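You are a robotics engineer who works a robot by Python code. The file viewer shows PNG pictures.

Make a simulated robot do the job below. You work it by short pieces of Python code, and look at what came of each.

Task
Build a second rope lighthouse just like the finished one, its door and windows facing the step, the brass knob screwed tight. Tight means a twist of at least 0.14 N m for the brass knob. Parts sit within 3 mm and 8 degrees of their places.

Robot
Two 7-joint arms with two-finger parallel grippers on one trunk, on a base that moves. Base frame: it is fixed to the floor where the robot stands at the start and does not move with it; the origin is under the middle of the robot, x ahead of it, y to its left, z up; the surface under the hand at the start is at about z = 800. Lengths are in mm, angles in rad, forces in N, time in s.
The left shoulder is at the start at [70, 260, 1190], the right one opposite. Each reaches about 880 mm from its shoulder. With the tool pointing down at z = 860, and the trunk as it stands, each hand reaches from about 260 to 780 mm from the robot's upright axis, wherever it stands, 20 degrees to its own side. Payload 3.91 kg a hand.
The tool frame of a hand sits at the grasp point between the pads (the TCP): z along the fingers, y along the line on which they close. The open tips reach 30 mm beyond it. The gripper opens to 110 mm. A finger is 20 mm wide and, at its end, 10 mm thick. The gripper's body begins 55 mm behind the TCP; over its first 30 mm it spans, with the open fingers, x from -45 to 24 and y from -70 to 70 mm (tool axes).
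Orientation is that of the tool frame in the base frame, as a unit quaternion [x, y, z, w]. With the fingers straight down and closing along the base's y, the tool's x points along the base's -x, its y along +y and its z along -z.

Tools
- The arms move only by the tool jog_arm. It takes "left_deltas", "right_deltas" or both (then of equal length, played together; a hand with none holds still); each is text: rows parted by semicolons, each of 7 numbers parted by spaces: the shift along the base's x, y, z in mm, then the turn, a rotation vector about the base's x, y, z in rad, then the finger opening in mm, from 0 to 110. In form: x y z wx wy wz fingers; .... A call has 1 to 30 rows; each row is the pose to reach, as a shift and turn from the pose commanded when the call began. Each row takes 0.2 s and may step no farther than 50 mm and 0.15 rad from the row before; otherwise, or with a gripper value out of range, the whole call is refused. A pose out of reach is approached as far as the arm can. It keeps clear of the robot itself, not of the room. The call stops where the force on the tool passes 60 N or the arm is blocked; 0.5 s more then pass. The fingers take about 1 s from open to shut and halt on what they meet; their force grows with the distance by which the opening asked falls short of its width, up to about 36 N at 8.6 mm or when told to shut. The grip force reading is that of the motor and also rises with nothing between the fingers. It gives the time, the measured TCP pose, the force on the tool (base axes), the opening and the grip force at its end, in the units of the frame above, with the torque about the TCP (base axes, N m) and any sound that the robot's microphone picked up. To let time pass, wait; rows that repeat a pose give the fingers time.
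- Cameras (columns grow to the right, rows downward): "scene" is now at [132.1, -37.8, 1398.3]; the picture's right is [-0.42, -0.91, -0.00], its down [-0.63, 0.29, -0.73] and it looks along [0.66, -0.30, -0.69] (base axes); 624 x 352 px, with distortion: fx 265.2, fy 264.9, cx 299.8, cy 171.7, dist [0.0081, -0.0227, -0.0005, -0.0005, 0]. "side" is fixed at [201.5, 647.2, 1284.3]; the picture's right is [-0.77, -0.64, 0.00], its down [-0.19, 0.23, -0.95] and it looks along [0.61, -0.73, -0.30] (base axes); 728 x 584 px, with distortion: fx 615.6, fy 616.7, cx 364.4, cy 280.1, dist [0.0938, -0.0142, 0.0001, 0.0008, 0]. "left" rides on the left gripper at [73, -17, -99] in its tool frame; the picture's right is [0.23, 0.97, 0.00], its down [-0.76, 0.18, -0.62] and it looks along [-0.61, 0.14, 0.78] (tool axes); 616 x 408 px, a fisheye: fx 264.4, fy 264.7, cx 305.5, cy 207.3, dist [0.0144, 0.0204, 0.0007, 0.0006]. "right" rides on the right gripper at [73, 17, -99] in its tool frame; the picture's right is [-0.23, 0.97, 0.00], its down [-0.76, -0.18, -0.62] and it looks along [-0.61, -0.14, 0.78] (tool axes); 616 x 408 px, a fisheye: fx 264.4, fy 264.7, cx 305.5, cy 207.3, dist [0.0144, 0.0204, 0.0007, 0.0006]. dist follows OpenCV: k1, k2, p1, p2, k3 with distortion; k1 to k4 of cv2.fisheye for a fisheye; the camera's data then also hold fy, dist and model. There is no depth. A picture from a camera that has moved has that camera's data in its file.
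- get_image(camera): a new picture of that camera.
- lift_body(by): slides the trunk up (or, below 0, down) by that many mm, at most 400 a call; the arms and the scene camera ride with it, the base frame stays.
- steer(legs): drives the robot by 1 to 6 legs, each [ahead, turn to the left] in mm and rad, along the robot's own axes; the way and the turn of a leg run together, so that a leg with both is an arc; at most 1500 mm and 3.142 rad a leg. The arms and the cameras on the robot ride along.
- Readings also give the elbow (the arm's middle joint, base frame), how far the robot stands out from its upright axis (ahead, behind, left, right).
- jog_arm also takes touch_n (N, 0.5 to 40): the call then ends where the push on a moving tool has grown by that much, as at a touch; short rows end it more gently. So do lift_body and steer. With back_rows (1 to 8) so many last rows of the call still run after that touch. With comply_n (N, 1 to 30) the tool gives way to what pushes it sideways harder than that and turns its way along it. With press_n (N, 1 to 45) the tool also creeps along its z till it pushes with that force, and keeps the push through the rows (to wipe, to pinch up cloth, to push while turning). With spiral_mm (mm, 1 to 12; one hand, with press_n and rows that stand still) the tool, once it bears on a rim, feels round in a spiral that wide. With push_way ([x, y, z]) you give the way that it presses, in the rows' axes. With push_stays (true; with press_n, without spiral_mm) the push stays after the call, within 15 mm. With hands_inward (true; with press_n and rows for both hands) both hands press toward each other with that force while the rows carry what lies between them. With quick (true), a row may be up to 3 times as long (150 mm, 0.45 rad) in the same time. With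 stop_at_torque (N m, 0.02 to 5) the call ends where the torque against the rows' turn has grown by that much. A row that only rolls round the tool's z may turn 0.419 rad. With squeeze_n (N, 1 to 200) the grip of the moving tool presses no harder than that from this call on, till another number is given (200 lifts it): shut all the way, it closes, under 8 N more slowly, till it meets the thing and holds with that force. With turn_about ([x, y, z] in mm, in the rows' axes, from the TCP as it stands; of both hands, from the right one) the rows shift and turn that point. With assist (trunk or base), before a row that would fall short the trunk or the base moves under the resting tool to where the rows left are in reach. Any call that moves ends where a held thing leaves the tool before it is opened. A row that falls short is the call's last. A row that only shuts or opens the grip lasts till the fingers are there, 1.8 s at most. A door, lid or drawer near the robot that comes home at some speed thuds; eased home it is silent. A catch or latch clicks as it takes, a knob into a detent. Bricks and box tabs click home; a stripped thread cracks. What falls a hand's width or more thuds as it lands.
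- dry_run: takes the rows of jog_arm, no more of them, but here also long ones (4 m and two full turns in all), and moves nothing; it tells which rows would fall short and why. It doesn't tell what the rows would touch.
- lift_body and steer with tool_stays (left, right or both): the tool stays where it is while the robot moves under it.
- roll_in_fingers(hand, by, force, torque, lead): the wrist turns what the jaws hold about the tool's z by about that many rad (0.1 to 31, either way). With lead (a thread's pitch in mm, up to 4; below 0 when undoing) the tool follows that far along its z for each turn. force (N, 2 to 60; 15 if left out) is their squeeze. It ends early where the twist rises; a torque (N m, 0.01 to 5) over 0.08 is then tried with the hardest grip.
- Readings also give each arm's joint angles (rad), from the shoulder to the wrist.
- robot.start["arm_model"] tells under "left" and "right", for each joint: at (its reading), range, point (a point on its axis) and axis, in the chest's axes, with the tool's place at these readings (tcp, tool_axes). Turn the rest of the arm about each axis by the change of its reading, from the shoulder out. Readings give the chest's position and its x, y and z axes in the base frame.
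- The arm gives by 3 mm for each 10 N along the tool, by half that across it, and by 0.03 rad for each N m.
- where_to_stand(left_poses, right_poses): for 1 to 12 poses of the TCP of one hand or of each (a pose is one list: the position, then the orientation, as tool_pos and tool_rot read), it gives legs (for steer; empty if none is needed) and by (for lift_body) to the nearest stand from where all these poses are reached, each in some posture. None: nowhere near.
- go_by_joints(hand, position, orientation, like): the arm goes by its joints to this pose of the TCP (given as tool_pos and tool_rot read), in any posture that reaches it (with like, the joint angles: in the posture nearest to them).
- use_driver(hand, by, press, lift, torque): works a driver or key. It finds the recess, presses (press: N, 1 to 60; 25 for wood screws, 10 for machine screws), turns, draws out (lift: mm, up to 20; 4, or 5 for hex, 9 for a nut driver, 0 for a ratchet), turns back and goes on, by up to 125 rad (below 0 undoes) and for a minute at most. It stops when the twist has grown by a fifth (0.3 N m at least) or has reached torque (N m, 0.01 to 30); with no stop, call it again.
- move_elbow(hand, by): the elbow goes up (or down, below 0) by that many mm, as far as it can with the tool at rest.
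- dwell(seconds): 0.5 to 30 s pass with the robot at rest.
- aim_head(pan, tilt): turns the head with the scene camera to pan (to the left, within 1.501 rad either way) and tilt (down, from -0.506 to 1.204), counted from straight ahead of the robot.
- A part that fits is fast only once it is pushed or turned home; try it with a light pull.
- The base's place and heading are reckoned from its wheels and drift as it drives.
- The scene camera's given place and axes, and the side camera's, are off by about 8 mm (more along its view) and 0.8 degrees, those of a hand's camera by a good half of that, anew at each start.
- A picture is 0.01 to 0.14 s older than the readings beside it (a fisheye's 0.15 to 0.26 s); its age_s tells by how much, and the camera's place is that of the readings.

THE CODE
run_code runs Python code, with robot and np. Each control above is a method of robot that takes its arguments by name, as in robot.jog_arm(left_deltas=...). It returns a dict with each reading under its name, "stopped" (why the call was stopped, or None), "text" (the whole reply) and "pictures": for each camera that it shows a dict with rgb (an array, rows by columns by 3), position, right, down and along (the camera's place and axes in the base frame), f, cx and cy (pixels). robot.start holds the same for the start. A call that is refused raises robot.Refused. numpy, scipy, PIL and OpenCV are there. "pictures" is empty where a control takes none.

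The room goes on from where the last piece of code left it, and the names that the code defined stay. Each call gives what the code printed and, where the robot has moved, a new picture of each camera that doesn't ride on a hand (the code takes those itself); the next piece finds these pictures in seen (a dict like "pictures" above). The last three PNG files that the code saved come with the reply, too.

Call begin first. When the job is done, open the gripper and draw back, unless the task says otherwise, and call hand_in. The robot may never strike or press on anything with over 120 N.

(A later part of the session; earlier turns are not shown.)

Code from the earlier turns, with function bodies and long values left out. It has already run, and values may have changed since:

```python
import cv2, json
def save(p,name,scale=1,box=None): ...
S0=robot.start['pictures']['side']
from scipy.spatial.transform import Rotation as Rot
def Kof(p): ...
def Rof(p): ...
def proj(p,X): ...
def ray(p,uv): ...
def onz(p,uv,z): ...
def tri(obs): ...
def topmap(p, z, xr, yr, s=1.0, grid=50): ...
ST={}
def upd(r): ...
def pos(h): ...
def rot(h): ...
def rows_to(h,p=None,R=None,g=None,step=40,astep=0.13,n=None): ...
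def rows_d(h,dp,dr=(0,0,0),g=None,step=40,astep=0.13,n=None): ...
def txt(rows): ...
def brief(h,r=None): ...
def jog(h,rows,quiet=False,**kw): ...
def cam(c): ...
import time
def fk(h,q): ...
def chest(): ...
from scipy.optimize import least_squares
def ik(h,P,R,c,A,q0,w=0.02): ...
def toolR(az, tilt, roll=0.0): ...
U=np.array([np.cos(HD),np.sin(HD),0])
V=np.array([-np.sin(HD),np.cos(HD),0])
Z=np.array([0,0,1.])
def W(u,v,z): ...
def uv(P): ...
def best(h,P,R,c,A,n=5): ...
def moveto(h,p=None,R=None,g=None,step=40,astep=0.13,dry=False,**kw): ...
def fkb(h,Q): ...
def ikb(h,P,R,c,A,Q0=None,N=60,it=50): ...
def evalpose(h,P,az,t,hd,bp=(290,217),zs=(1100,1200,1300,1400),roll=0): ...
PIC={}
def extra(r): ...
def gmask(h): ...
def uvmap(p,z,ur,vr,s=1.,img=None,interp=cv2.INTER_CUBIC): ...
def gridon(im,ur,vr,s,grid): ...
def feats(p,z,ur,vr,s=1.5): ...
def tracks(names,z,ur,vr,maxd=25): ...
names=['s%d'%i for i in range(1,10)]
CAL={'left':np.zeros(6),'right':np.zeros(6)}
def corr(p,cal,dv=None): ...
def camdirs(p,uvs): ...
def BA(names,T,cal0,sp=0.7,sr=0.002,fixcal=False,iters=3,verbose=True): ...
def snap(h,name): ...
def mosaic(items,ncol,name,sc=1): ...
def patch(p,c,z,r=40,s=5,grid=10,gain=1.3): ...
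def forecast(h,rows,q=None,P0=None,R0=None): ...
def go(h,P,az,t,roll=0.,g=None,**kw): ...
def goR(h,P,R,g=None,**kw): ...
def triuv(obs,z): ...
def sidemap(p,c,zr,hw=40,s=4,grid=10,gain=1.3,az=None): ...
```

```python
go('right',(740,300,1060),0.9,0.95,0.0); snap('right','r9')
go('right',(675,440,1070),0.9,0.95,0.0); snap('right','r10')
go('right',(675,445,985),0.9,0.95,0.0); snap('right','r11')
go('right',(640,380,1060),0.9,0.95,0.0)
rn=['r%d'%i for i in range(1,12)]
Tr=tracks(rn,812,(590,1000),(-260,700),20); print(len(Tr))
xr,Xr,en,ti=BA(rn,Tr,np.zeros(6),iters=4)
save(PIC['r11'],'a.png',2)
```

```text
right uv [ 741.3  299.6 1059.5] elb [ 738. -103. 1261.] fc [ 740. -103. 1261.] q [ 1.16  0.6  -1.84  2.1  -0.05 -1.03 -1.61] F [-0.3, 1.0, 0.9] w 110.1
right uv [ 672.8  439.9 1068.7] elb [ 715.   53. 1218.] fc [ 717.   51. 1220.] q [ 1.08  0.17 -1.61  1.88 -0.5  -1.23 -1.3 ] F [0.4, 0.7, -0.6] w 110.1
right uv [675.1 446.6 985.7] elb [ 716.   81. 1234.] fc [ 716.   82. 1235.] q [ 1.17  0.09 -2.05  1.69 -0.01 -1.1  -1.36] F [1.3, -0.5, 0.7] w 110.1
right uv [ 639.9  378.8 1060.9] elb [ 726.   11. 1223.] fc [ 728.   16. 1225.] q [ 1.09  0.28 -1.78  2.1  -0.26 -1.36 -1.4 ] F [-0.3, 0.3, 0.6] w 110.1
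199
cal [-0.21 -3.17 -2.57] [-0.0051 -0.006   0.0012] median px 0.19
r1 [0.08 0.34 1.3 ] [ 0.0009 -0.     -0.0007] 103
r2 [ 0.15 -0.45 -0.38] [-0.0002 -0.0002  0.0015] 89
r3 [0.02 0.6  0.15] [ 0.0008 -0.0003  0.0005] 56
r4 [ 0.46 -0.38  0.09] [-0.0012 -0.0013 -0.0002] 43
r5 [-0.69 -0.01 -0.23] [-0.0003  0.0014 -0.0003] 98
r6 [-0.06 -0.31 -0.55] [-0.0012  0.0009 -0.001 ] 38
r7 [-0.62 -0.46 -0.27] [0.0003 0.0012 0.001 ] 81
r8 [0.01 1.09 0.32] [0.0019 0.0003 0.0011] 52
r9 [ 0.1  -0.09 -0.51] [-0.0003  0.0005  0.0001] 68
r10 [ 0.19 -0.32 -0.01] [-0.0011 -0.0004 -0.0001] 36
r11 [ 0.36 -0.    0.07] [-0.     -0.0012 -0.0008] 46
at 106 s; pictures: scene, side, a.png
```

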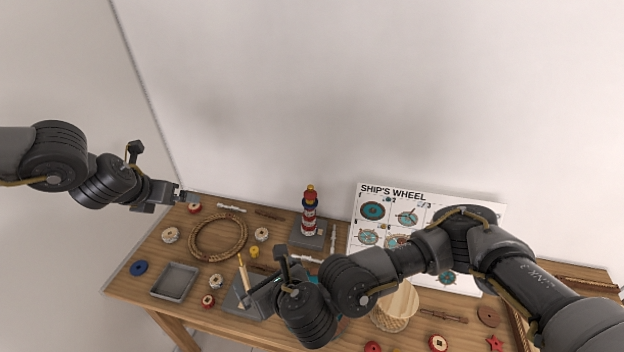

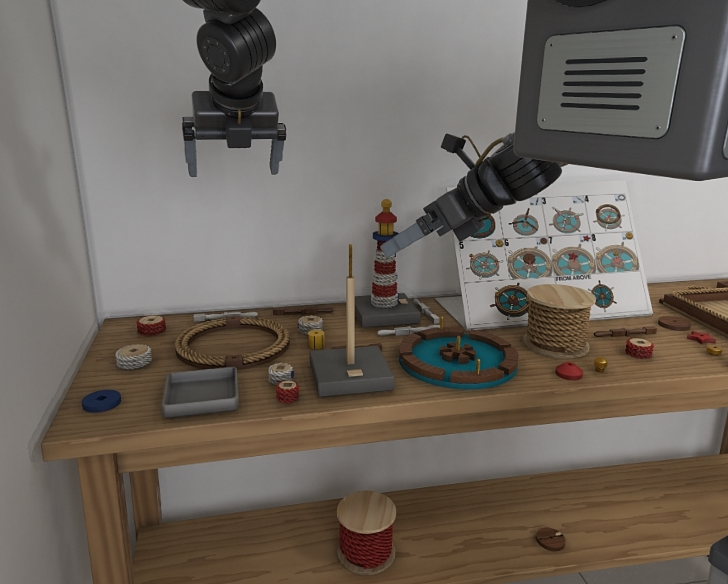

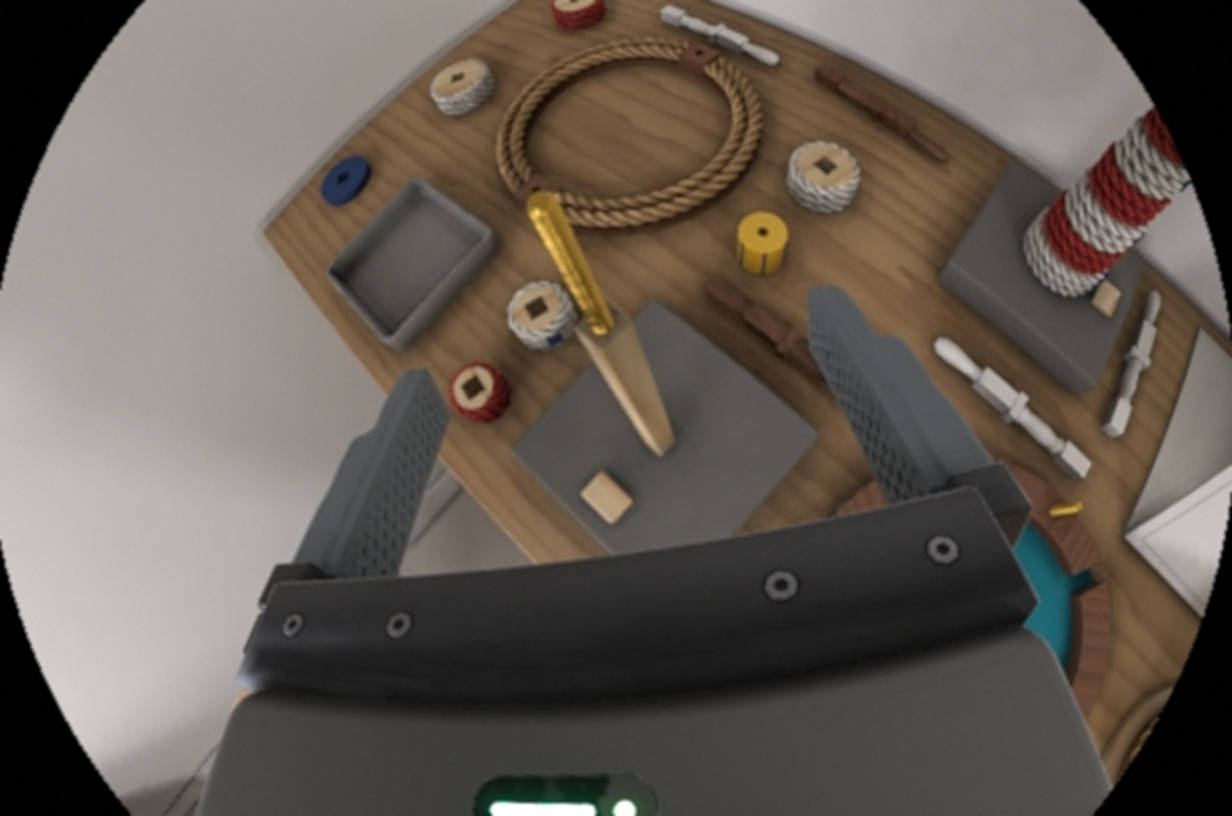

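```python
CAL['right']=xr[:6].copy()
for i,n in enumerate(rn): PIC[n].update(corr(PIC[n],CAL['right'],xr[6+6*i:12+6*i]))
mosaic([patch(PIC[n],(692,470),978,20,9,5,1.2) for n in('p2','p3','p4','r10','r11','r9')],3,'a.png')
mosaic([patch(PIC[n],(692,-65),824,35,5,10,1.) for n in('r2','r3','r5')]+[patch(PIC[n],(636,70),818,70,2.5,10,1.) for n in('r2','r3','r6')],3,'b.png')
S1=cam('side'); save(S1,'c.png',6,(370,115,570,275))
```

```text
at 106 s; pictures: a.png, b.png, c.png
```

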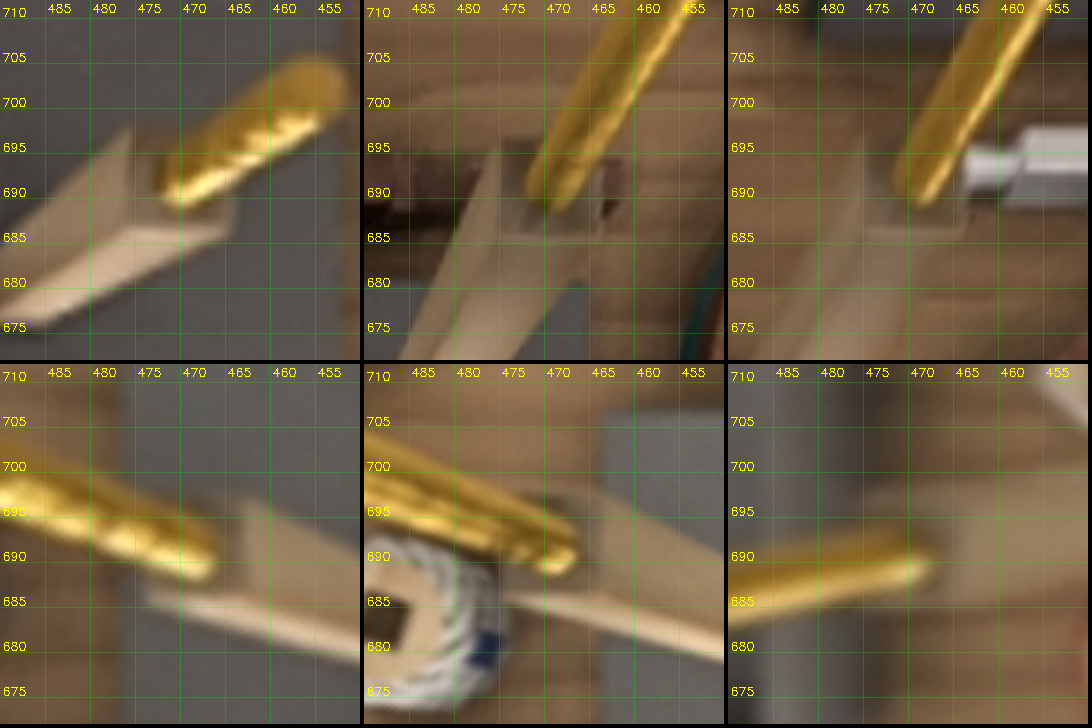

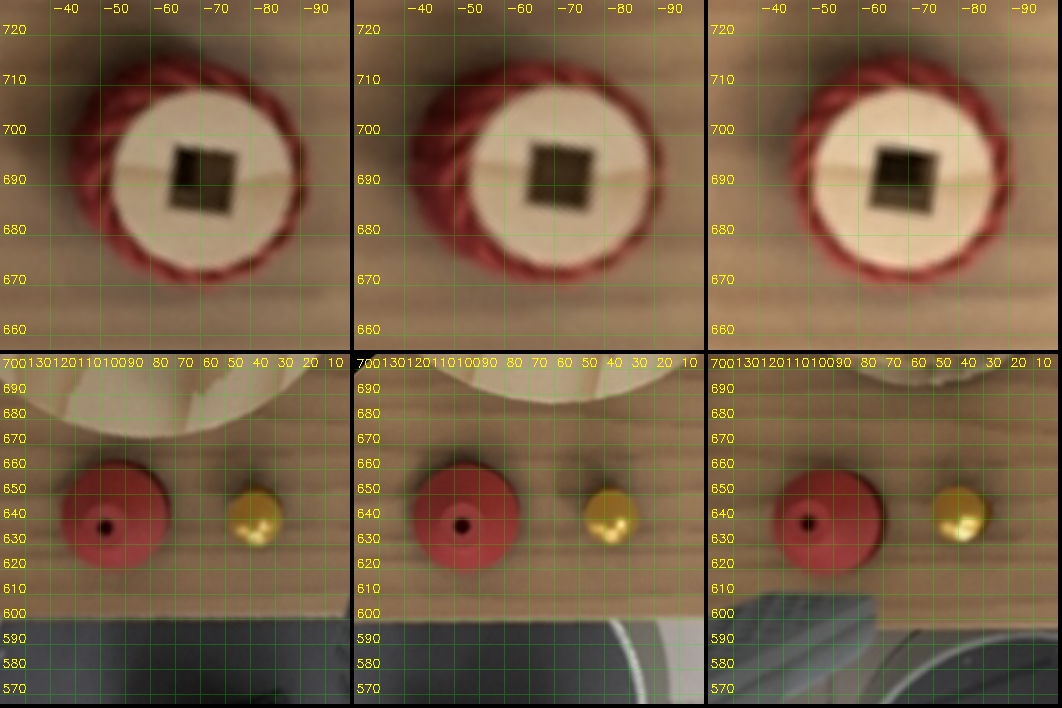

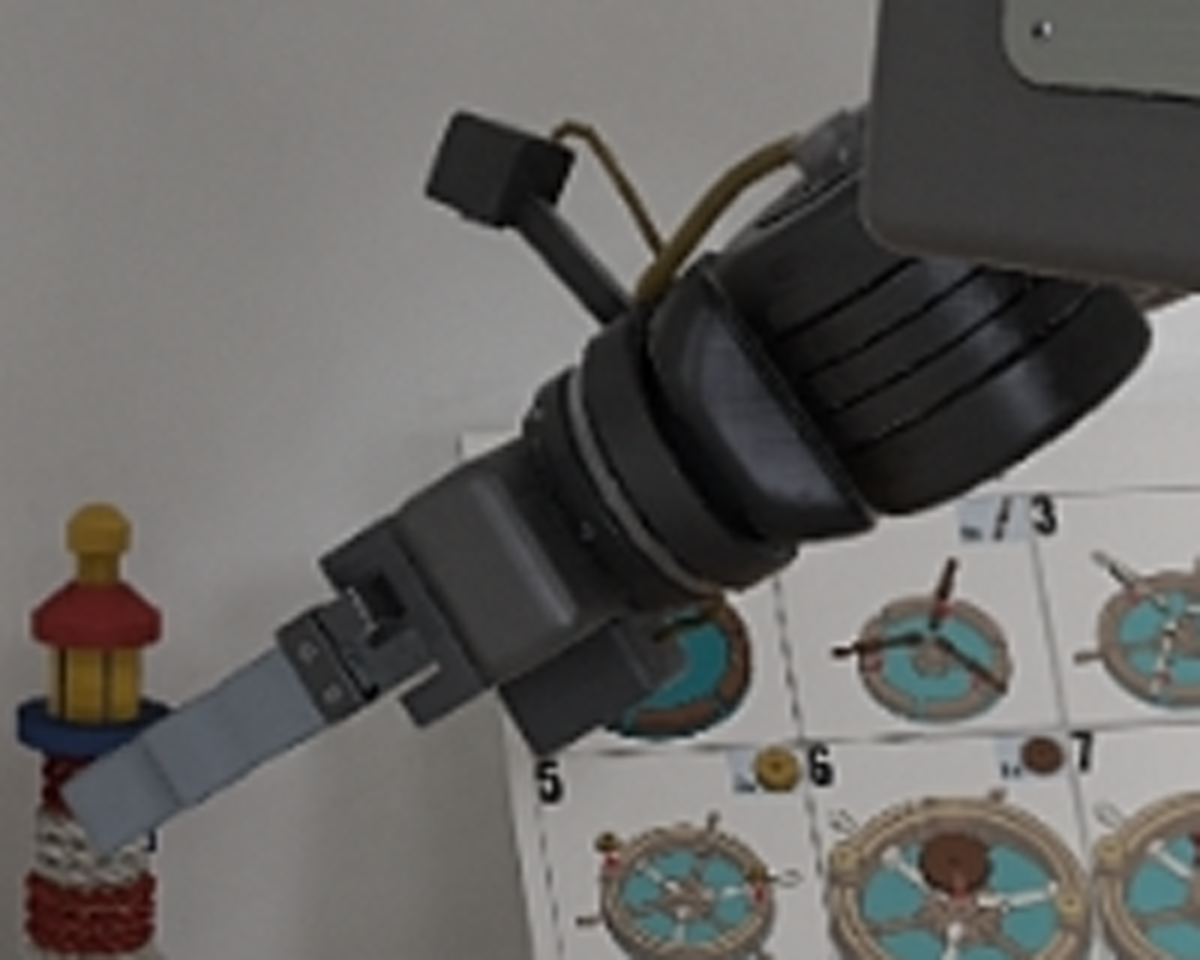

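```python
from scipy.ndimage import map_coordinates
from scipy.optimize import minimize
def gray(p):
    if 'g' not in p: p['g']=p['rgb'].astype(float).mean(2)
    return p['g']
def samp(p,X,ch=None):
    px=proj(p,X); g=gray(p) if ch is None else ch
    return map_coordinates(g,[px[...,1],px[...,0]],order=3,mode='nearest')
def fitsq(p,c,z,yaw0=None,side=13.,sign=1,ch=None,rng_=2.5,its=3,search=4):
    # square of dark inside (sign=1) on plane z; returns u,v,yaw,side,rms
    c=np.array(c[:2],float)
    def pts(c,yaw,side,t,n):
        a=yaw+np.arange(4)*np.pi/2; N=np.stack([np.cos(a),np.sin(a)],1); Tn=np.stack([-np.sin(a),np.cos(a)],1)
        q=c+N[:,None,None]*(side/2+n[None,None,:,None])+Tn[:,None,None]*t[None,:,None,None]
        return q[...,0:1]*U+q[...,1:2]*V+z*Z,N,Tn
    t=np.linspace(-0.33,0.33,9)*side
    bestv=None
    g=gray(p) if ch is None else ch
    for yaw in (np.radians(np.arange(-45,45,6)) if yaw0 is None else [yaw0]):
        X,_,_=pts(np.zeros(2),yaw,side,t,np.array([-1.2,1.2])); X=X.reshape(-1,2,3)
        o=np.arange(-search,search+.1,0.7); oo=np.stack(np.meshgrid(o,o),-1).reshape(-1,2)+c
        px=proj(p,X[None]+(oo[:,0:1]*U+oo[:,1:2]*V)[:,None,None]); s=map_coordinates(g,[px[...,1],px[...,0]],order=1,mode='nearest')
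        sc=sign*(s[...,1]-s[...,0]).mean(1); i=sc.argmax()
        if bestv is None or sc[i]>bestv[0]: bestv=(sc[i],oo[i],yaw)
    _,c,yaw=bestv
    for it in range(its):
        n=np.linspace(-rng_,rng_,41); X,N,Tn=pts(c,yaw,side,t,n); s=samp(p,X,ch)
        gr=np.clip(sign*np.diff(s,axis=2),0,None)**3; nm=(n[1:]+n[:-1])/2; e=(gr*nm).sum(2)/(gr.sum(2)+1e-9)
        A=np.array([[N[k,0],N[k,1],-tt,0.5] for k in range(4) for tt in t]); d=np.linalg.lstsq(A,e.ravel(),rcond=None)[0]
        res=e.ravel()-A@d; w=1/(1+(res/0.3)**2); d=np.linalg.lstsq(A*w[:,None],e.ravel()*w,rcond=None)[0]
        c=c+d[:2]; yaw+=d[2]; side+=d[3]
    return np.array([c[0],c[1],np.degrees(yaw),side,np.sqrt(np.mean(res**2))])
np.set_printoptions(suppress=True,precision=3,linewidth=160)
PARTS={'wL':((819.5,831),824,('s1','s2','s3','s9','p2')),'rF':((962,819),824,('s1','s2','s4','s6','s8')),'wM':((906,512),824,('s1','s4','s6','s7','p1','p3','r11')),'wS':((703,585.5),824,('s1','s5','s7','s8','s9','p1','p2','r11')),'rS':((640,580),824,('s1','s6','s7','s8','s9','r11')),'blue':((682,851),808,('s3','s5','s7','s8','s9')),'rR':((691,-70),824,('r2','r3','r4','r5','r6'))}
for k,(c,z,ns) in PARTS.items():
    F=[fitsq(PIC[n],c,z) for n in ns]
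    X,e=tri([(PIC[n],proj(PIC[n],W(f[0],f[1],z))) for n,f in zip(ns,F)])
    print(k,uv(X).round(2),'yaw',np.round([f[2] for f in F],1),'side',np.round([f[3] for f in F],1),'res',np.abs(e).max())
```

```text
wL [819.89 830.87 824.  ] yaw [-39.9 -40.7 -41.2 -40.2 -40.9] side [12.5 12.5 12.5 12.3 12.2] res 0.5
rF [962.19 818.89 823.45] yaw [-15.6 -17.9 -16.  -16.9 -17.8] side [12.  12.4 12.4 12.3 12.4] res 0.2
wM [906.96 511.08 822.84] yaw [-8.2 -8.  -8.9 -9.1 -8.3 -9.2 -9. ] side [12.4 12.5 12.4 12.5 12.3 12.4 12.2] res 0.9
wS [703.15 585.67 823.  ] yaw [-18.4 -18.5 -17.7 -18.8 -18.3 -16.3 -18.4 -18. ] side [11.8 12.6 12.4 12.5 12.5 11.5 12.5 12.1] res 0.7
rS [639.63 579.41 822.4 ] yaw [ -9.9 -11.7 -13.  -11.2 -12.  -11.4] side [12.  12.4 12.3 12.5 12.5 12.2] res 0.3
blue [680.17 856.57 807.85] yaw [-21.6 -23.7 -28.9  -2.5 -55.1] side [13.8 13.8 13.4 12.2 10.3] res 1.3
rR [692.   -68.82 828.86] yaw [-7.1 -6.6 -7.3 -6.9 -6.7] side [12.4 12.3 12.3 12.2 12.2] res 0.2
at 106 s; pictures: none, as the robot has not moved
```

```python
Xu=np.c_[Xr@U,Xr@V,Xr[:,2]]
m=(Xu[:,1]<120)&(Xu[:,0]<830)
print(np.round(Xu[m][np.argsort(Xu[m,2])],1))
Xl=np.c_[X_@U,X_@V,X_[:,2]] if 'X_' in globals() else None
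mosaic([sidemap(PIC[n],(692,-69),(780,860),40,5,10,1.) for n in('r3','r4','r6')]+[sidemap(PIC[n],(907,511),(780,860),40,5,10,1.3) for n in('p3','p4','r11')],3,'a.png')
save(S0,'b.png',8,(545,320,675,390))
```

```text
[[ 590.7 -105.6  787.1]
 [ 706.1  -63.6  797.5]
 [ 609.    67.3  800.1]
 [ 632.6  -54.5  802.1]
 [ 670.2  -55.1  802.4]
 [ 701.6 -192.   802.4]
 [ 800.6 -193.3  802.8]
 [ 608.3  -94.4  803.6]
 [ 641.3   64.5  804.6]
 [ 759.4  -49.3  804.6]
 [ 632.7  -35.9  804.6]
 [ 745.9 -172.5  804.7]
 [ 623.7  -39.1  804.8]
 [ 820.5 -131.4  805. ]
 [ 674.4 -178.1  805. ]
 [ 680.1 -143.4  805.2]
 [ 632.5    0.9  805.3]
 [ 738.4 -195.6  805.5]
 [ 699.  -226.   805.5]
 [ 652.7  -16.8  805.6]
 [ 653.4 -111.6  805.7]
 [ 803.4 -140.9  806.1]
 [ 693.4 -204.7  806.2]
 [ 792.3  -96.9  806.3]
 [ 660.4 -105.5  806.5]
 [ 672.4 -122.8  807.4]
 [ 789.5  -50.9  808.3]
 [ 679.5  -94.4  808.8]
 [ 716.7 -210.4  809.3]
 [ 770.5  -81.4  809.6]
 [ 768.9  -93.9  812.1]
 [ 723.5 -227.7  812.5]
 [ 711.9   75.1  812.6]
 [ 774.5 -105.   813.2]
 [ 805.3 -223.   814.4]
 [ 781.1  -63.3  814.5]
 [ 771.8  -90.7  815.9]
 [ 780.4  -91.3  817.2]
 [ 636.9   25.   817.3]
 [ 675.7 -203.9  817.6]
 [ 670.7 -216.   817.9]
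 [ 783.8  -90.9  818. ]
 [ 688.   -27.3  820.9]
 [ 630.2   42.5  821. ]
 [ 635.5   36.6  821.2]
 [ 636.9   42.8  822. ]
 [ 638.9   96.4  823.7]
 [ 639.8   33.9  824.3]
 [ 640.4   38.3  825.1]
 [ 699.4  -59.3  826.2]
 [ 632.1   32.1  826.4]
 [ 687.9  -88.1  827.5]
 [ 691.9  -69.   828. ]
 [ 695.8  -61.2  828.2]
 [ 693.3  -57.4  828.2]
 [ 696.5  -87.9  828.4]
 [ 704.   -84.4  828.6]
 [ 691.4  -80.3  829.3]
 [ 688.4  -76.2  829.9]
 [ 710.9  -83.5  831.4]
 [ 747.4   -3.   903.1]]
at 106 s; pictures: a.png, b.png
```

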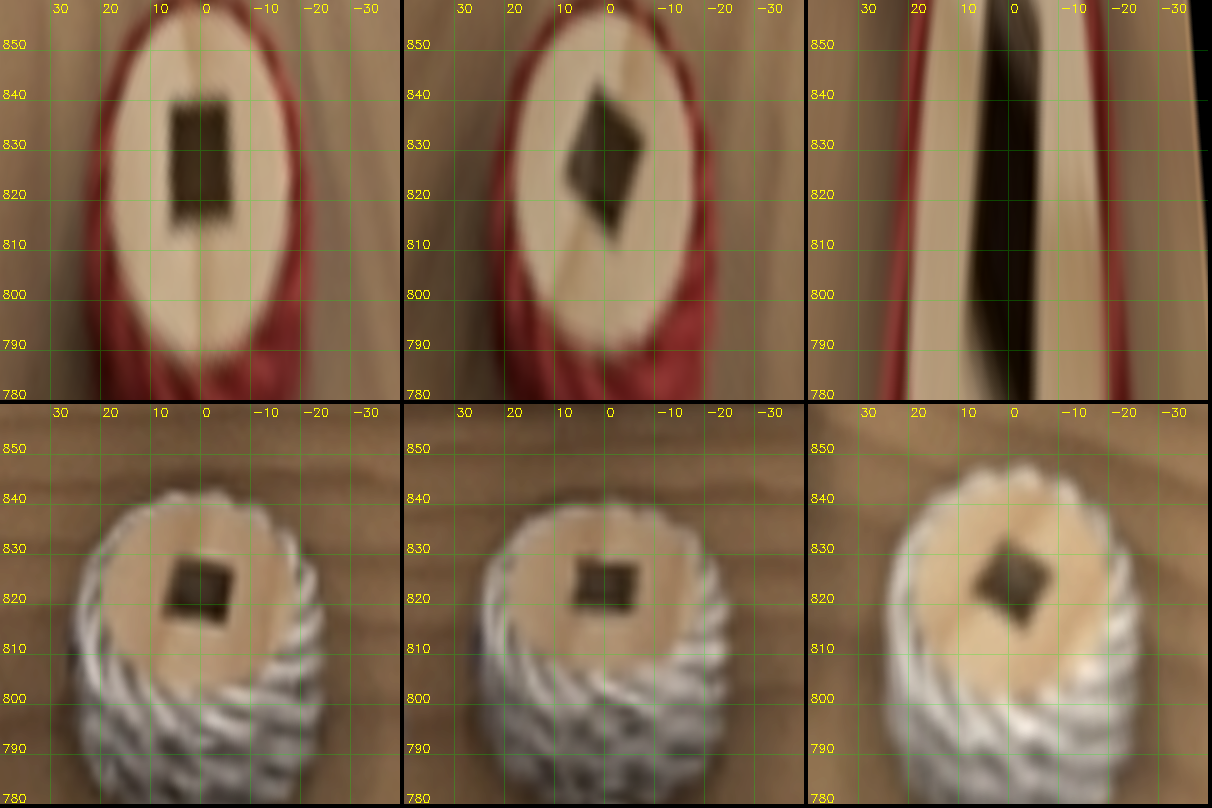

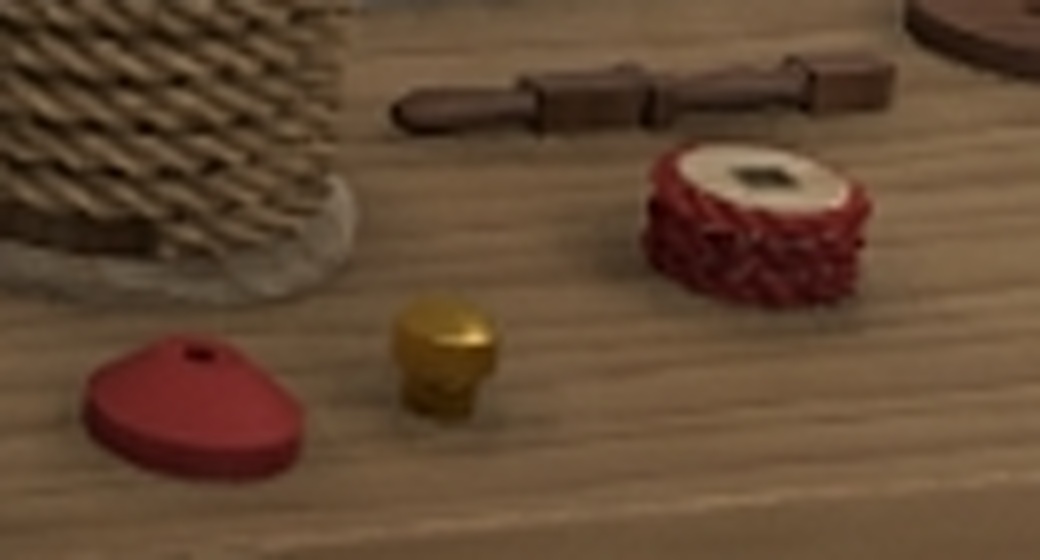

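```python
MT={};MR={}
for h in('left','right'):
    ps=[p for p in PIC.values() if p['hand']==h]
    MT[h]=np.mean([p['tR'].inv().apply(p['raw']['position']-p['tp']) for p in ps],0)
    MR[h]=Rot.concatenate([p['tR'].inv()*Rot.from_matrix(np.array([p['raw']['right'],p['raw']['down'],p['raw']['along']]).T) for p in ps]).mean()
    print(h,MT[h],MR[h].as_matrix().T)
def toolcam(p,cal=None):
    h=p['hand']; q=dict(p); M=MR[h].as_matrix().T
    q['raw']={'position':MT[h],'right':M[0],'down':M[1],'along':M[2]}
    return corr(q,CAL[h] if cal is None else cal)
def drawon(p,polys,box,sc,col=(0,255,0),gain=1.4):
    im=np.clip(cv2.resize(p['rgb'][box[1]:box[3],box[0]:box[2]],None,fx=sc,fy=sc,interpolation=cv2.INTER_CUBIC)*float(gain),0,255).astype(np.uint8)
    for P in polys:
        P=np.array(P,float); P=np.concatenate([np.linspace(a,b,8) for a,b in zip(P[:-1],P[1:])]) if len(P)>1 else P
        px=(proj(p,P)+0.5-np.array(box[:2]))*sc-0.5
        cv2.polylines(im,[np.round(px*16).astype(np.int32)],False,col,1,cv2.LINE_AA,4)
    return im
def fingers(w): return [[(-10,s*w/2,-30),(-10,s*w/2,30),(10,s*w/2,30),(10,s*w/2,-30)] for s in(1,-1)]
tl=toolcam(PIC['p3']); tr=toolcam(PIC['r8'])
mosaic([drawon(tl,fingers(110),(150,115,220,215),6),drawon(tl,fingers(110),(370,160,440,260),6),drawon(tr,fingers(110),(170,175,240,275),6),drawon(tr,fingers(110),(395,135,465,235),6)],4,'a.png')
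```

```text
left [ 72.415 -16.664 -98.617] [[ 0.227  0.974  0.   ]
 [-0.761  0.178 -0.623]
 [-0.607  0.141  0.782]]
right [ 73.717  17.309 -99.835] [[-0.227  0.974 -0.   ]
 [-0.761 -0.178 -0.623]
 [-0.607 -0.141  0.782]]
at 106 s; pictures: a.png
```

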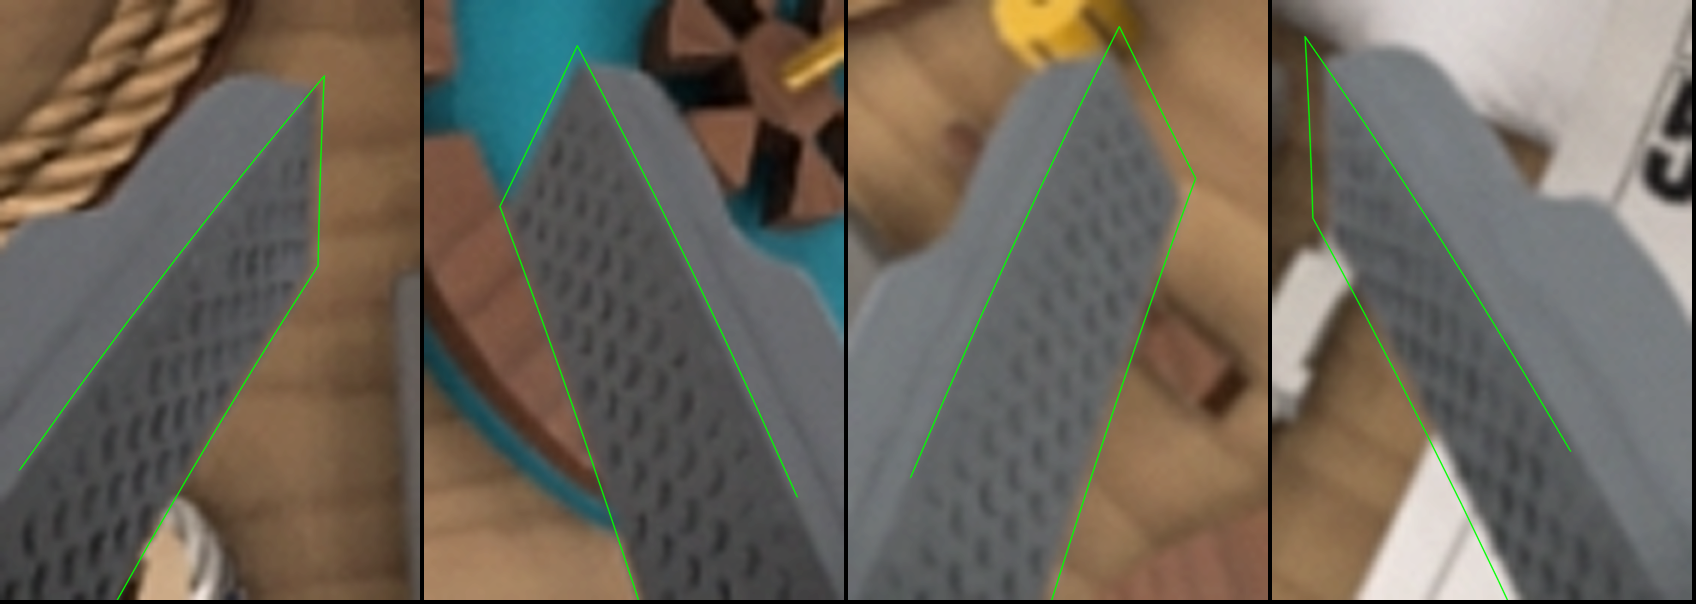

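```python
def BA2(names,T,sp=0.6,sr=0.0012,iters=3,fix=False,verbose=True,x0=None):
    idx={n:i for i,n in enumerate(names)}
    ti=np.array([k for k,t in enumerate(T) for _ in t]); vi=np.array([idx[n] for t in T for n,_ in t]); px=np.array([q for t in T for _,q in t])
    dc=np.zeros((len(ti),3))
    for n in names:
        if (vi==idx[n]).any(): dc[vi==idx[n]]=camdirs(PIC[n],px[vi==idx[n]])
    hi=np.array([0 if PIC[n]['hand']=='left' else 1 for n in names])
    R0=Rot.from_matrix(np.array([np.array([PIC[n]['raw'][k] for k in('right','down','along')]).T for n in names])); O0=np.array([PIC[n]['raw']['position'] for n in names])
    w=np.ones(len(ti)); S=__import__('scipy.sparse').sparse.csr_matrix((np.ones(len(ti)),(ti,np.arange(len(ti)))))
    c0=np.r_[CAL['left'],CAL['right']]
    def model(x):
        cal=(c0 if fix else x[:12]).reshape(2,6)[hi]; dv=x[12:].reshape(-1,6)
        O=(O0+R0.apply(cal[:,:3])+dv[:,:3])[vi]; Rm=(Rot.from_rotvec(dv[:,3:])*R0*Rot.from_rotvec(cal[:,3:])).as_matrix()[vi]
        d=np.einsum('nij,nj->ni',Rm,dc); M=(np.eye(3)-d[:,:,None]*d[:,None,:])*(w[:,None,None]+1e-6)
        A=(S@M.reshape(-1,9)).reshape(-1,3,3); b=S@np.einsum('nij,nj->ni',M,O)
        X=np.linalg.solve(A,b[...,None])[...,0]
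        v=X[ti]-O; v/=np.linalg.norm(v,axis=1)[:,None]
        return (v-d)*264,X
    def f(x):
        e,_=model(x); dv=x[12:].reshape(-1,6); c=x[:12].reshape(2,6)
        return np.r_[(e*np.sqrt(w)[:,None]).ravel()/0.4,(dv[:,:3]/sp).ravel(),(dv[:,3:]/sr).ravel(),c[:,:3].ravel()/5,c[:,3:].ravel()/0.01]
    x=np.r_[c0,np.zeros(6*len(names))] if x0 is None else x0
    e,X=model(x); en=np.linalg.norm(e,axis=1); w=1/(1+(en/2)**2)**2
    for it in range(iters):
        x=least_squares(f,x,x_scale=np.tile([1,1,1,.003,.003,.003],len(names)+2),max_nfev=4).x
        e,X=model(x); en=np.linalg.norm(e,axis=1); w=1/(1+(en/0.6)**2)**2
    if verbose:
        print('cal',x[:3],x[3:6].round(4),x[6:9],x[9:12].round(4),'median px',np.median(en).round(2))
        for i,n in enumerate(names): print(n,x[12+6*i:15+6*i].round(2),(1000*x[15+6*i:18+6*i]).round(1),(vi==i).sum())
    return x,X,en,ti
an=names+['p1','p2','p3','p4']+rn
t0=time.time()
TA=tracks(an,812,(590,1010),(-260,900),18); print(len(TA),time.time()-t0,sum(len({PIC[n]['hand'] for n,_ in t})==2 for t in TA))
xa,XA,enA,tiA=BA2(an,TA); print(time.time()-t0)
```

```text
938 42.03724551200867 248
cal [ 3.393  2.402 -0.024] [-0.01   0.003 -0.004] [-0.201 -4.236 -1.056] [-0.005 -0.007  0.   ] median px 0.24
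s1 [ 0.38 -0.12  0.22] [-1.3 -0.1 -0.9] 346
s2 [ 0.07  0.21 -0.19] [0.6 0.2 0.1] 248
s3 [ 0.48  0.73 -0.16] [ 0.2 -0.6 -0.3] 263
s4 [-0.19 -0.33  0.09] [-0.4 -0.4 -1. ] 221
s5 [ 0.09 -0.05 -0.46] [-0.   0.5  0.3] 168
s6 [ 0.19 -0.18  0.51] [-0.5  0.3  1.4] 161
s7 [-0.73 -0.09  0.5 ] [-0.2  0.9  0.7] 187
s8 [0.12 0.14 0.35] [ 0.1 -0.1 -1. ] 168
s9 [0.03 0.03 0.09] [ 0.3 -0.2  0.4] 139
p1 [0.21 0.53 0.4 ] [ 0.8 -0.8 -1.4] 330
p2 [-0.48 -0.36  0.  ] [-0.2  0.3  0.7] 367
p3 [ 0.39 -0.8  -0.43] [-0.1 -0.6 -0. ] 230
p4 [ 0.01 -0.43  0.13] [-0.6  0.5  1.2] 151
r1 [0.16 0.46 1.34] [ 0.4 -0.2 -0.6] 92
r2 [ 0.19 -0.46 -0.49] [-0.1 -0.9  1.5] 92
r3 [ 0.44  0.67 -0.17] [ 0.8 -0.3  0.2] 58
r4 [ 0.74 -0.12 -0.01] [ 0.  -0.9  0.7] 47
r5 [-0.82 -0.27  0.14] [-0.6  1.2 -0.5] 98
r6 [-0.4  -0.32 -0.66] [-0.5  1.  -1.2] 40
r7 [-0.67 -0.22 -0.13] [-0.2  1.2  1.1] 117
r8 [-0.22  1.19  0.05] [0.9 0.8 1.1] 70
r9 [-0.22 -0.17 -0.47] [-0.4  0.6  0.2] 113
r10 [ 0.02 -0.22 -0.24] [-0.7  0.2  0. ] 137
r11 [ 0.22  0.19 -0.42] [ 0.7 -0.7 -1.5] 158
47.89757466316223
at 106 s; pictures: none, as the robot has not moved
```

```python
CAL['left']=xa[:6].copy();CAL['right']=xa[6:12].copy()
for i,n in enumerate(an): PIC[n].update(corr(PIC[n],CAL[PIC[n]['hand']],xa[12+6*i:18+6*i]))
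for k,(c,z,ns) in PARTS.items():
    if k=='blue': continue
    F=[fitsq(PIC[n],c,z) for n in ns]
    X,e=tri([(PIC[n],proj(PIC[n],W(f[0],f[1],z))) for n,f in zip(ns,F)])
    print(k,uv(X).round(2),'yaw',np.round([f[2] for f in F],1),'res',np.abs(e).max())
Xu=np.c_[XA@U,XA@V,XA[:,2]]
for v0,v1 in((-250,100),(100,400),(400,650),(650,900)):
    m=(Xu[:,1]>v0)&(Xu[:,1]<v1); print(v0,v1,np.histogram(Xu[m,2],np.arange(794,832,2))[0])
mosaic([patch(PIC[n],(692,470),978,20,9,5,1.2) for n in('p2','p3','p4','r10','r11','r9')],3,'a.png')
mosaic([patch(PIC[n],(692,470),826,75,3,20,1.4) for n in('p1','p2','p3','r10','r11','s8')],3,'b.png')
mosaic([patch(PIC[n],(681,853),808,35,5,10,2) for n in('s3','s5','s7','s8')]+[sidemap(PIC[n],(681,853),(770,840),35,5,10,2) for n in('s8','s9','r11','r10')],4,'c.png')
```

```text
wL [819.72 831.68 823.48] yaw [-39.8 -40.6 -41.1 -40.1 -40.8] res 0.1
rF [962.49 819.5  823.67] yaw [-15.5 -17.8 -16.  -16.8 -17.8] res 0.1
wM [906.79 511.29 823.8 ] yaw [-8.1 -7.9 -8.8 -8.9 -8.4 -9.1 -9. ] res 0.2
wS [702.89 585.43 823.85] yaw [-18.3 -18.4 -17.5 -18.7 -18.2 -16.3 -18.3 -18. ] res 0.3
rS [639.73 579.04 823.86] yaw [ -9.8 -11.6 -12.9 -11.2 -11.9 -11.4] res 0.2
rR [692.21 -68.93 825.39] yaw [-7.1 -6.6 -7.2 -6.9 -6.7] res 0.1
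-250 100 [ 0  2  0 16  8  7  5  8 10  8  2  8  8  2  6 14  1  3]
100 400 [ 0  3  9  8 11 12  6  9 23  6  5  2  9  8 18  4  3 10]
400 650 [ 3  2 10 15 14  8 13 20 23 20 35 20 14 10 27 10  5  2]
650 900 [ 3  4 11 20 21 14 10 17 30 25 49 38 14 13 22 12  5  2]
at 106 s; pictures: a.png, b.png, c.png
```

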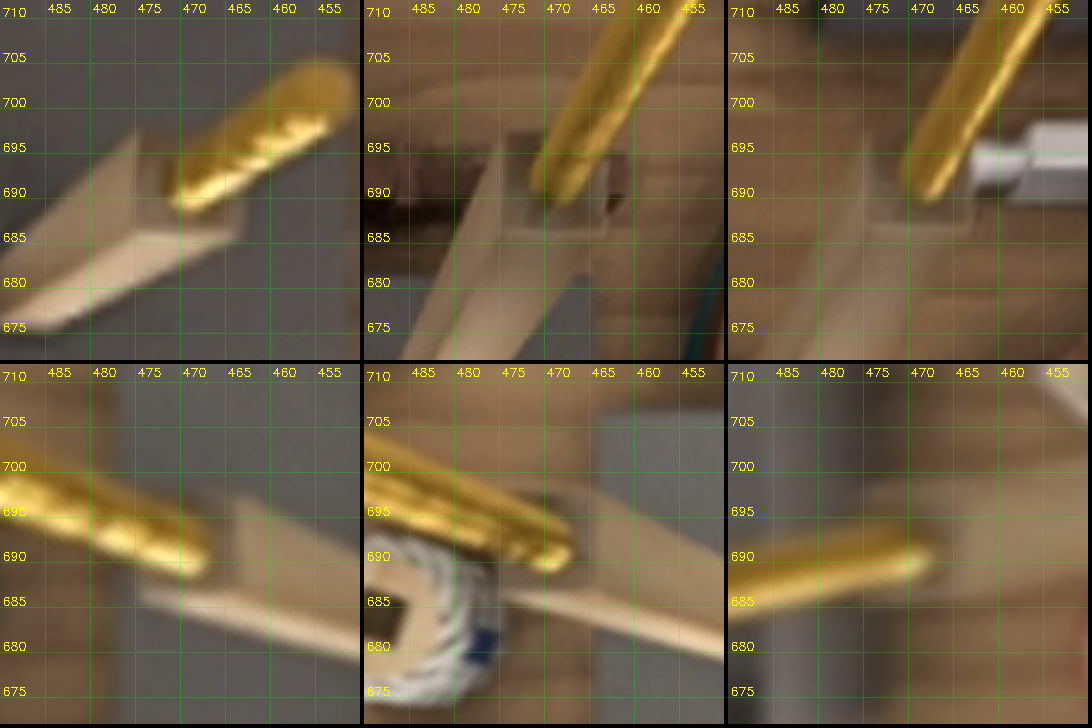

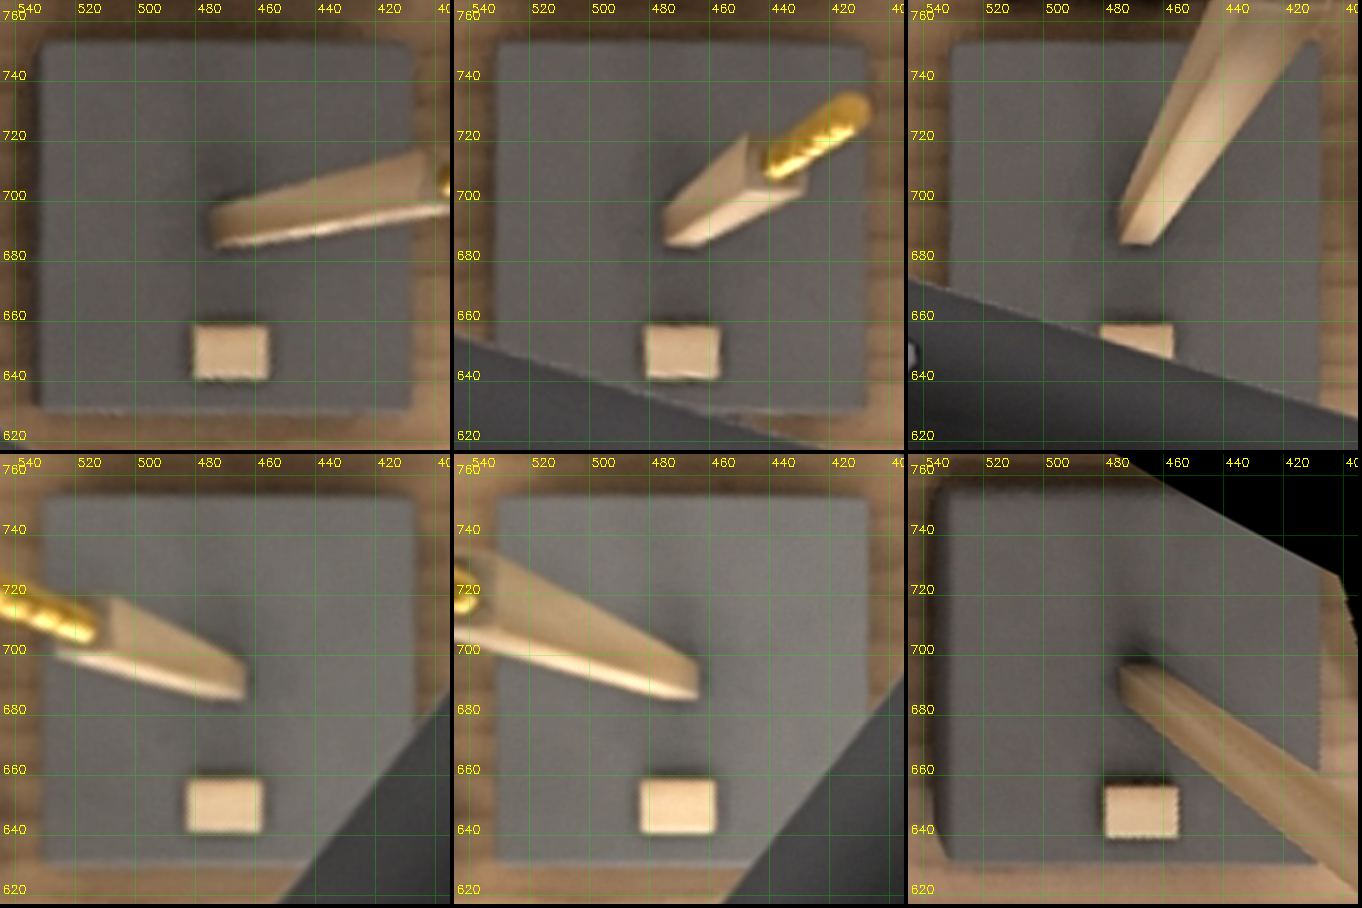

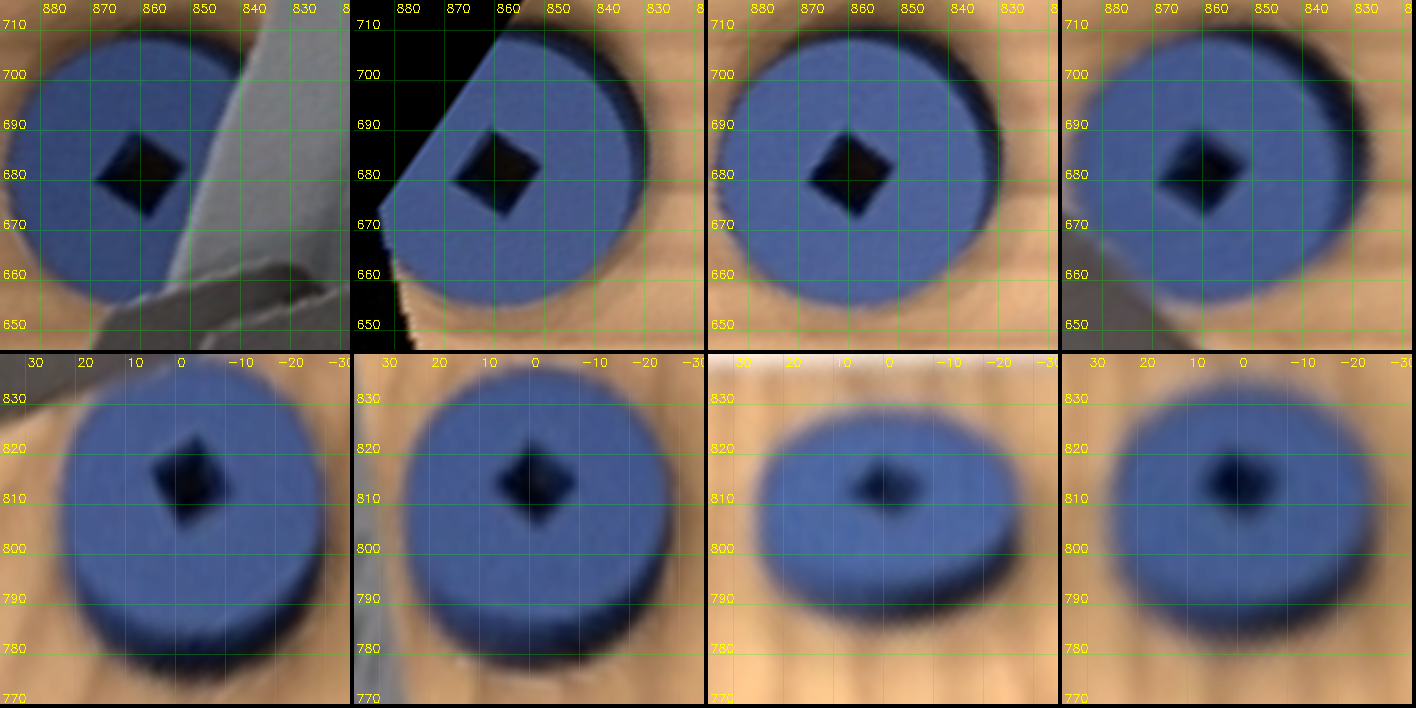

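```python
FE={n:feats(PIC[n],812,(590,1010),(-260,900)) for n in an}
mx=np.zeros(len(TA)); np.maximum.at(mx,tiA,enA)
Xu=np.c_[XA@U,XA@V,XA[:,2]]
mov=[(820,832),(962,820),(907,511),(703,585),(640,579),(681,860),(692,-69),(831,510),(637,100),(638,40)]
good=(mx<0.8)&np.all([np.hypot(Xu[:,0]-a,Xu[:,1]-b)>40 for a,b in mov],0)&~((abs(Xu[:,0]-692)<70)&(abs(Xu[:,1]-470)<70))&(Xu[:,2]>790)&(Xu[:,0]>600)
MD=[];MI=[]
for k in np.where(good)[0]:
    for n,px in TA[k]:
        j=np.argmin(np.abs(FE[n][1]-px).sum(1)); MD.append(FE[n][2][j]); MI.append(k)
MD=np.array(MD);MI=np.array(MI); print(good.sum(),len(MD))
DR=Rot.identity();DT=np.zeros(3)     # odometry = DR*map + DT
def o2m(P): return DR.inv().apply(np.asarray(P,float)-DT)
def pos(h): return o2m(ST[h+'_tool_pos'])
def rot(h): return DR.inv()*Rot.from_quat(ST[h+'_tool_rot'])
def chest(): return o2m(ST['chest position']),DR.inv().as_matrix()@np.array(ST['chest axes']).T
def txt(rows): return '; '.join(' '.join('%.5f'%x for x in np.r_[DR.apply(r[:3]),DR.apply(r[3:6]),r[6]]) for r in rows)
def setpose(p):
    o=p['odo']; p['raw']={'position':o2m(o['position']),**{k:DR.inv().apply(o[k]) for k in('right','down','along')}}
    p.update(corr(p,CAL[p['hand']]))
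    Rc=Rot.from_matrix(np.array([p['raw'][k] for k in('right','down','along')]).T)
    p['tR']=Rc*MR[p['hand']].inv(); p['tp']=p['raw']['position']-p['tR'].apply(MT[p['hand']])
def snap(h,name='last'):
    upd(robot.dwell(seconds=0.6))
    p=cam(h); p['hand']=h; p['odo']={k:np.array(p[k],float) for k in('position','right','down','along')}
    setpose(p); PIC[name]=p; return p
def matchmap(p,maxd=8):
    X,px,d=feats(p,812,(590,1010),(-260,900))
    D=np.sqrt(np.maximum((d**2).sum(1)[:,None]+(MD**2).sum(1)[None]-2*d@MD.T,0))
    pp=proj(p,XA[MI]); D[np.linalg.norm(px[:,None]-pp[None],axis=2)>maxd]=1e4
    j=D.argmin(1); m=D.min(1)<200
    return px[m],XA[MI[j[m]]]
def register(p,maxd=8,sp=0.6,sr=0.0012,apply=True,verbose=True):
    px,X=matchmap(p,maxd); sp=np.broadcast_to(sp,3); sr=np.broadcast_to(sr,3)
    def e(x): return proj(corr(p,CAL[p['hand']],x),X)-px
    x=np.zeros(6); w=np.ones(len(px))
    for s in(4,2,1,0.6,0.6):
        x=least_squares(lambda x:np.r_[(e(x)*np.sqrt(w)[:,None]).ravel()/0.45,x[:3]/sp,x[3:]/sr],x,x_scale=[1,1,1,.003,.003,.003]).x
        en=np.linalg.norm(e(x),axis=1); w=1/(1+(en/s)**2)**2
    if verbose: print('reg n',len(px),'inl',(en<1).sum(),'med',np.median(en).round(2),'d uvz',uv(x[:3]).round(2),'mrad',(x[3:]*1000).round(1))
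    if apply:
        p.update(corr(p,CAL[p['hand']],x)); Rc=Rot.from_matrix(np.array([p['raw'][k] for k in('right','down','along')]).T)
        p['tR']=Rot.from_rotvec(x[3:])*Rc*MR[p['hand']].inv(); p['tp']=p['raw']['position']+x[:3]-p['tR'].apply(MT[p['hand']])
    return x
def relocalize(p):
    global DR,DT
    x=register(p,25,(15,15,0.6),(0.0012,0.0012,0.03),apply=False)
    Rz=Rot.from_rotvec([0,0,x[5]]); c=p['raw']['position']; cm=c+np.r_[x[:2],0]
    DR=DR*Rz.inv(); DT=p['odo']['position']-DR.apply(cm)
    setpose(p); print('DR',DR.as_rotvec()[2].round(4),'DT',DT.round(1))
p=snap('left'); register(p); print(uv(p['tp']),uv(pos('left')))
p=snap('right'); register(p); print(uv(p['tp']),uv(pos('right')))
ur,vr=(560,1080),(740,960)
mosaic([gridon(np.clip(uvmap(PIC[n],800,ur,vr,1.8)*1.4,0,255).astype(np.uint8),ur,vr,1.8,20) for n in('s2','s8','s9')],3,'a.png')
for c in((953,662),(767,661)):
    m=np.hypot(Xu[:,0]-c[0],Xu[:,1]-c[1])<10; print(Xu[m].round(1))
m=(abs(Xu[:,0]-670)<62)&(abs(Xu[:,1]-710)<62); print('tray',Xu[m].round(1))
```

```text
305 1234
reg n 109 inl 78 med 0.45 d uvz [-0.35 -0.92  0.13] mrad [ 0.   0.2 -1.7]
[ 719.104  641.069 1167.91 ] [ 718.666  640.345 1168.2  ]
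reg n 39 inl 26 med 0.53 d uvz [-0.   -0.3   0.04] mrad [-0.2  0.3 -0.3]
[ 640.784  378.409 1060.448] [ 639.995  378.538 1060.9  ]
[[948.  661.5 818.4]
 [956.8 663.1 817.8]
 [956.6 662.6 818.2]
 [950.  659.7 816.5]]
[[769.  661.4 817.3]
 [769.  661.4 817.2]
 [776.5 660.3 817.2]
 [762.8 668.8 816.2]
 [763.6 660.8 818.1]]
tray [[727.1 705.5 817.7]
 [637.9 742.4 803.7]
 [716.9 664.1 817.2]
 [726.1 718.8 824. ]
 [727.  708.7 840.8]
 [721.1 702.9 805.3]
 [723.7 680.7 816.4]
 [729.2 680.9 852. ]
 [721.3 674.6 815.7]
 [727.3 751.8 810.1]
 [721.8 735.6 811.5]
 [720.5 743.3 808.5]
 [723.8 745.3 810.1]
 [710.5 690.8 752.4]
 [627.2 751.8 813.6]
 [617.  691.  823.1]
 [705.7 757.7 810.2]
 [626.7 761.3 825.2]
 [653.3 670.1 820.4]]
at 107 s; pictures: scene, side, a.png
```

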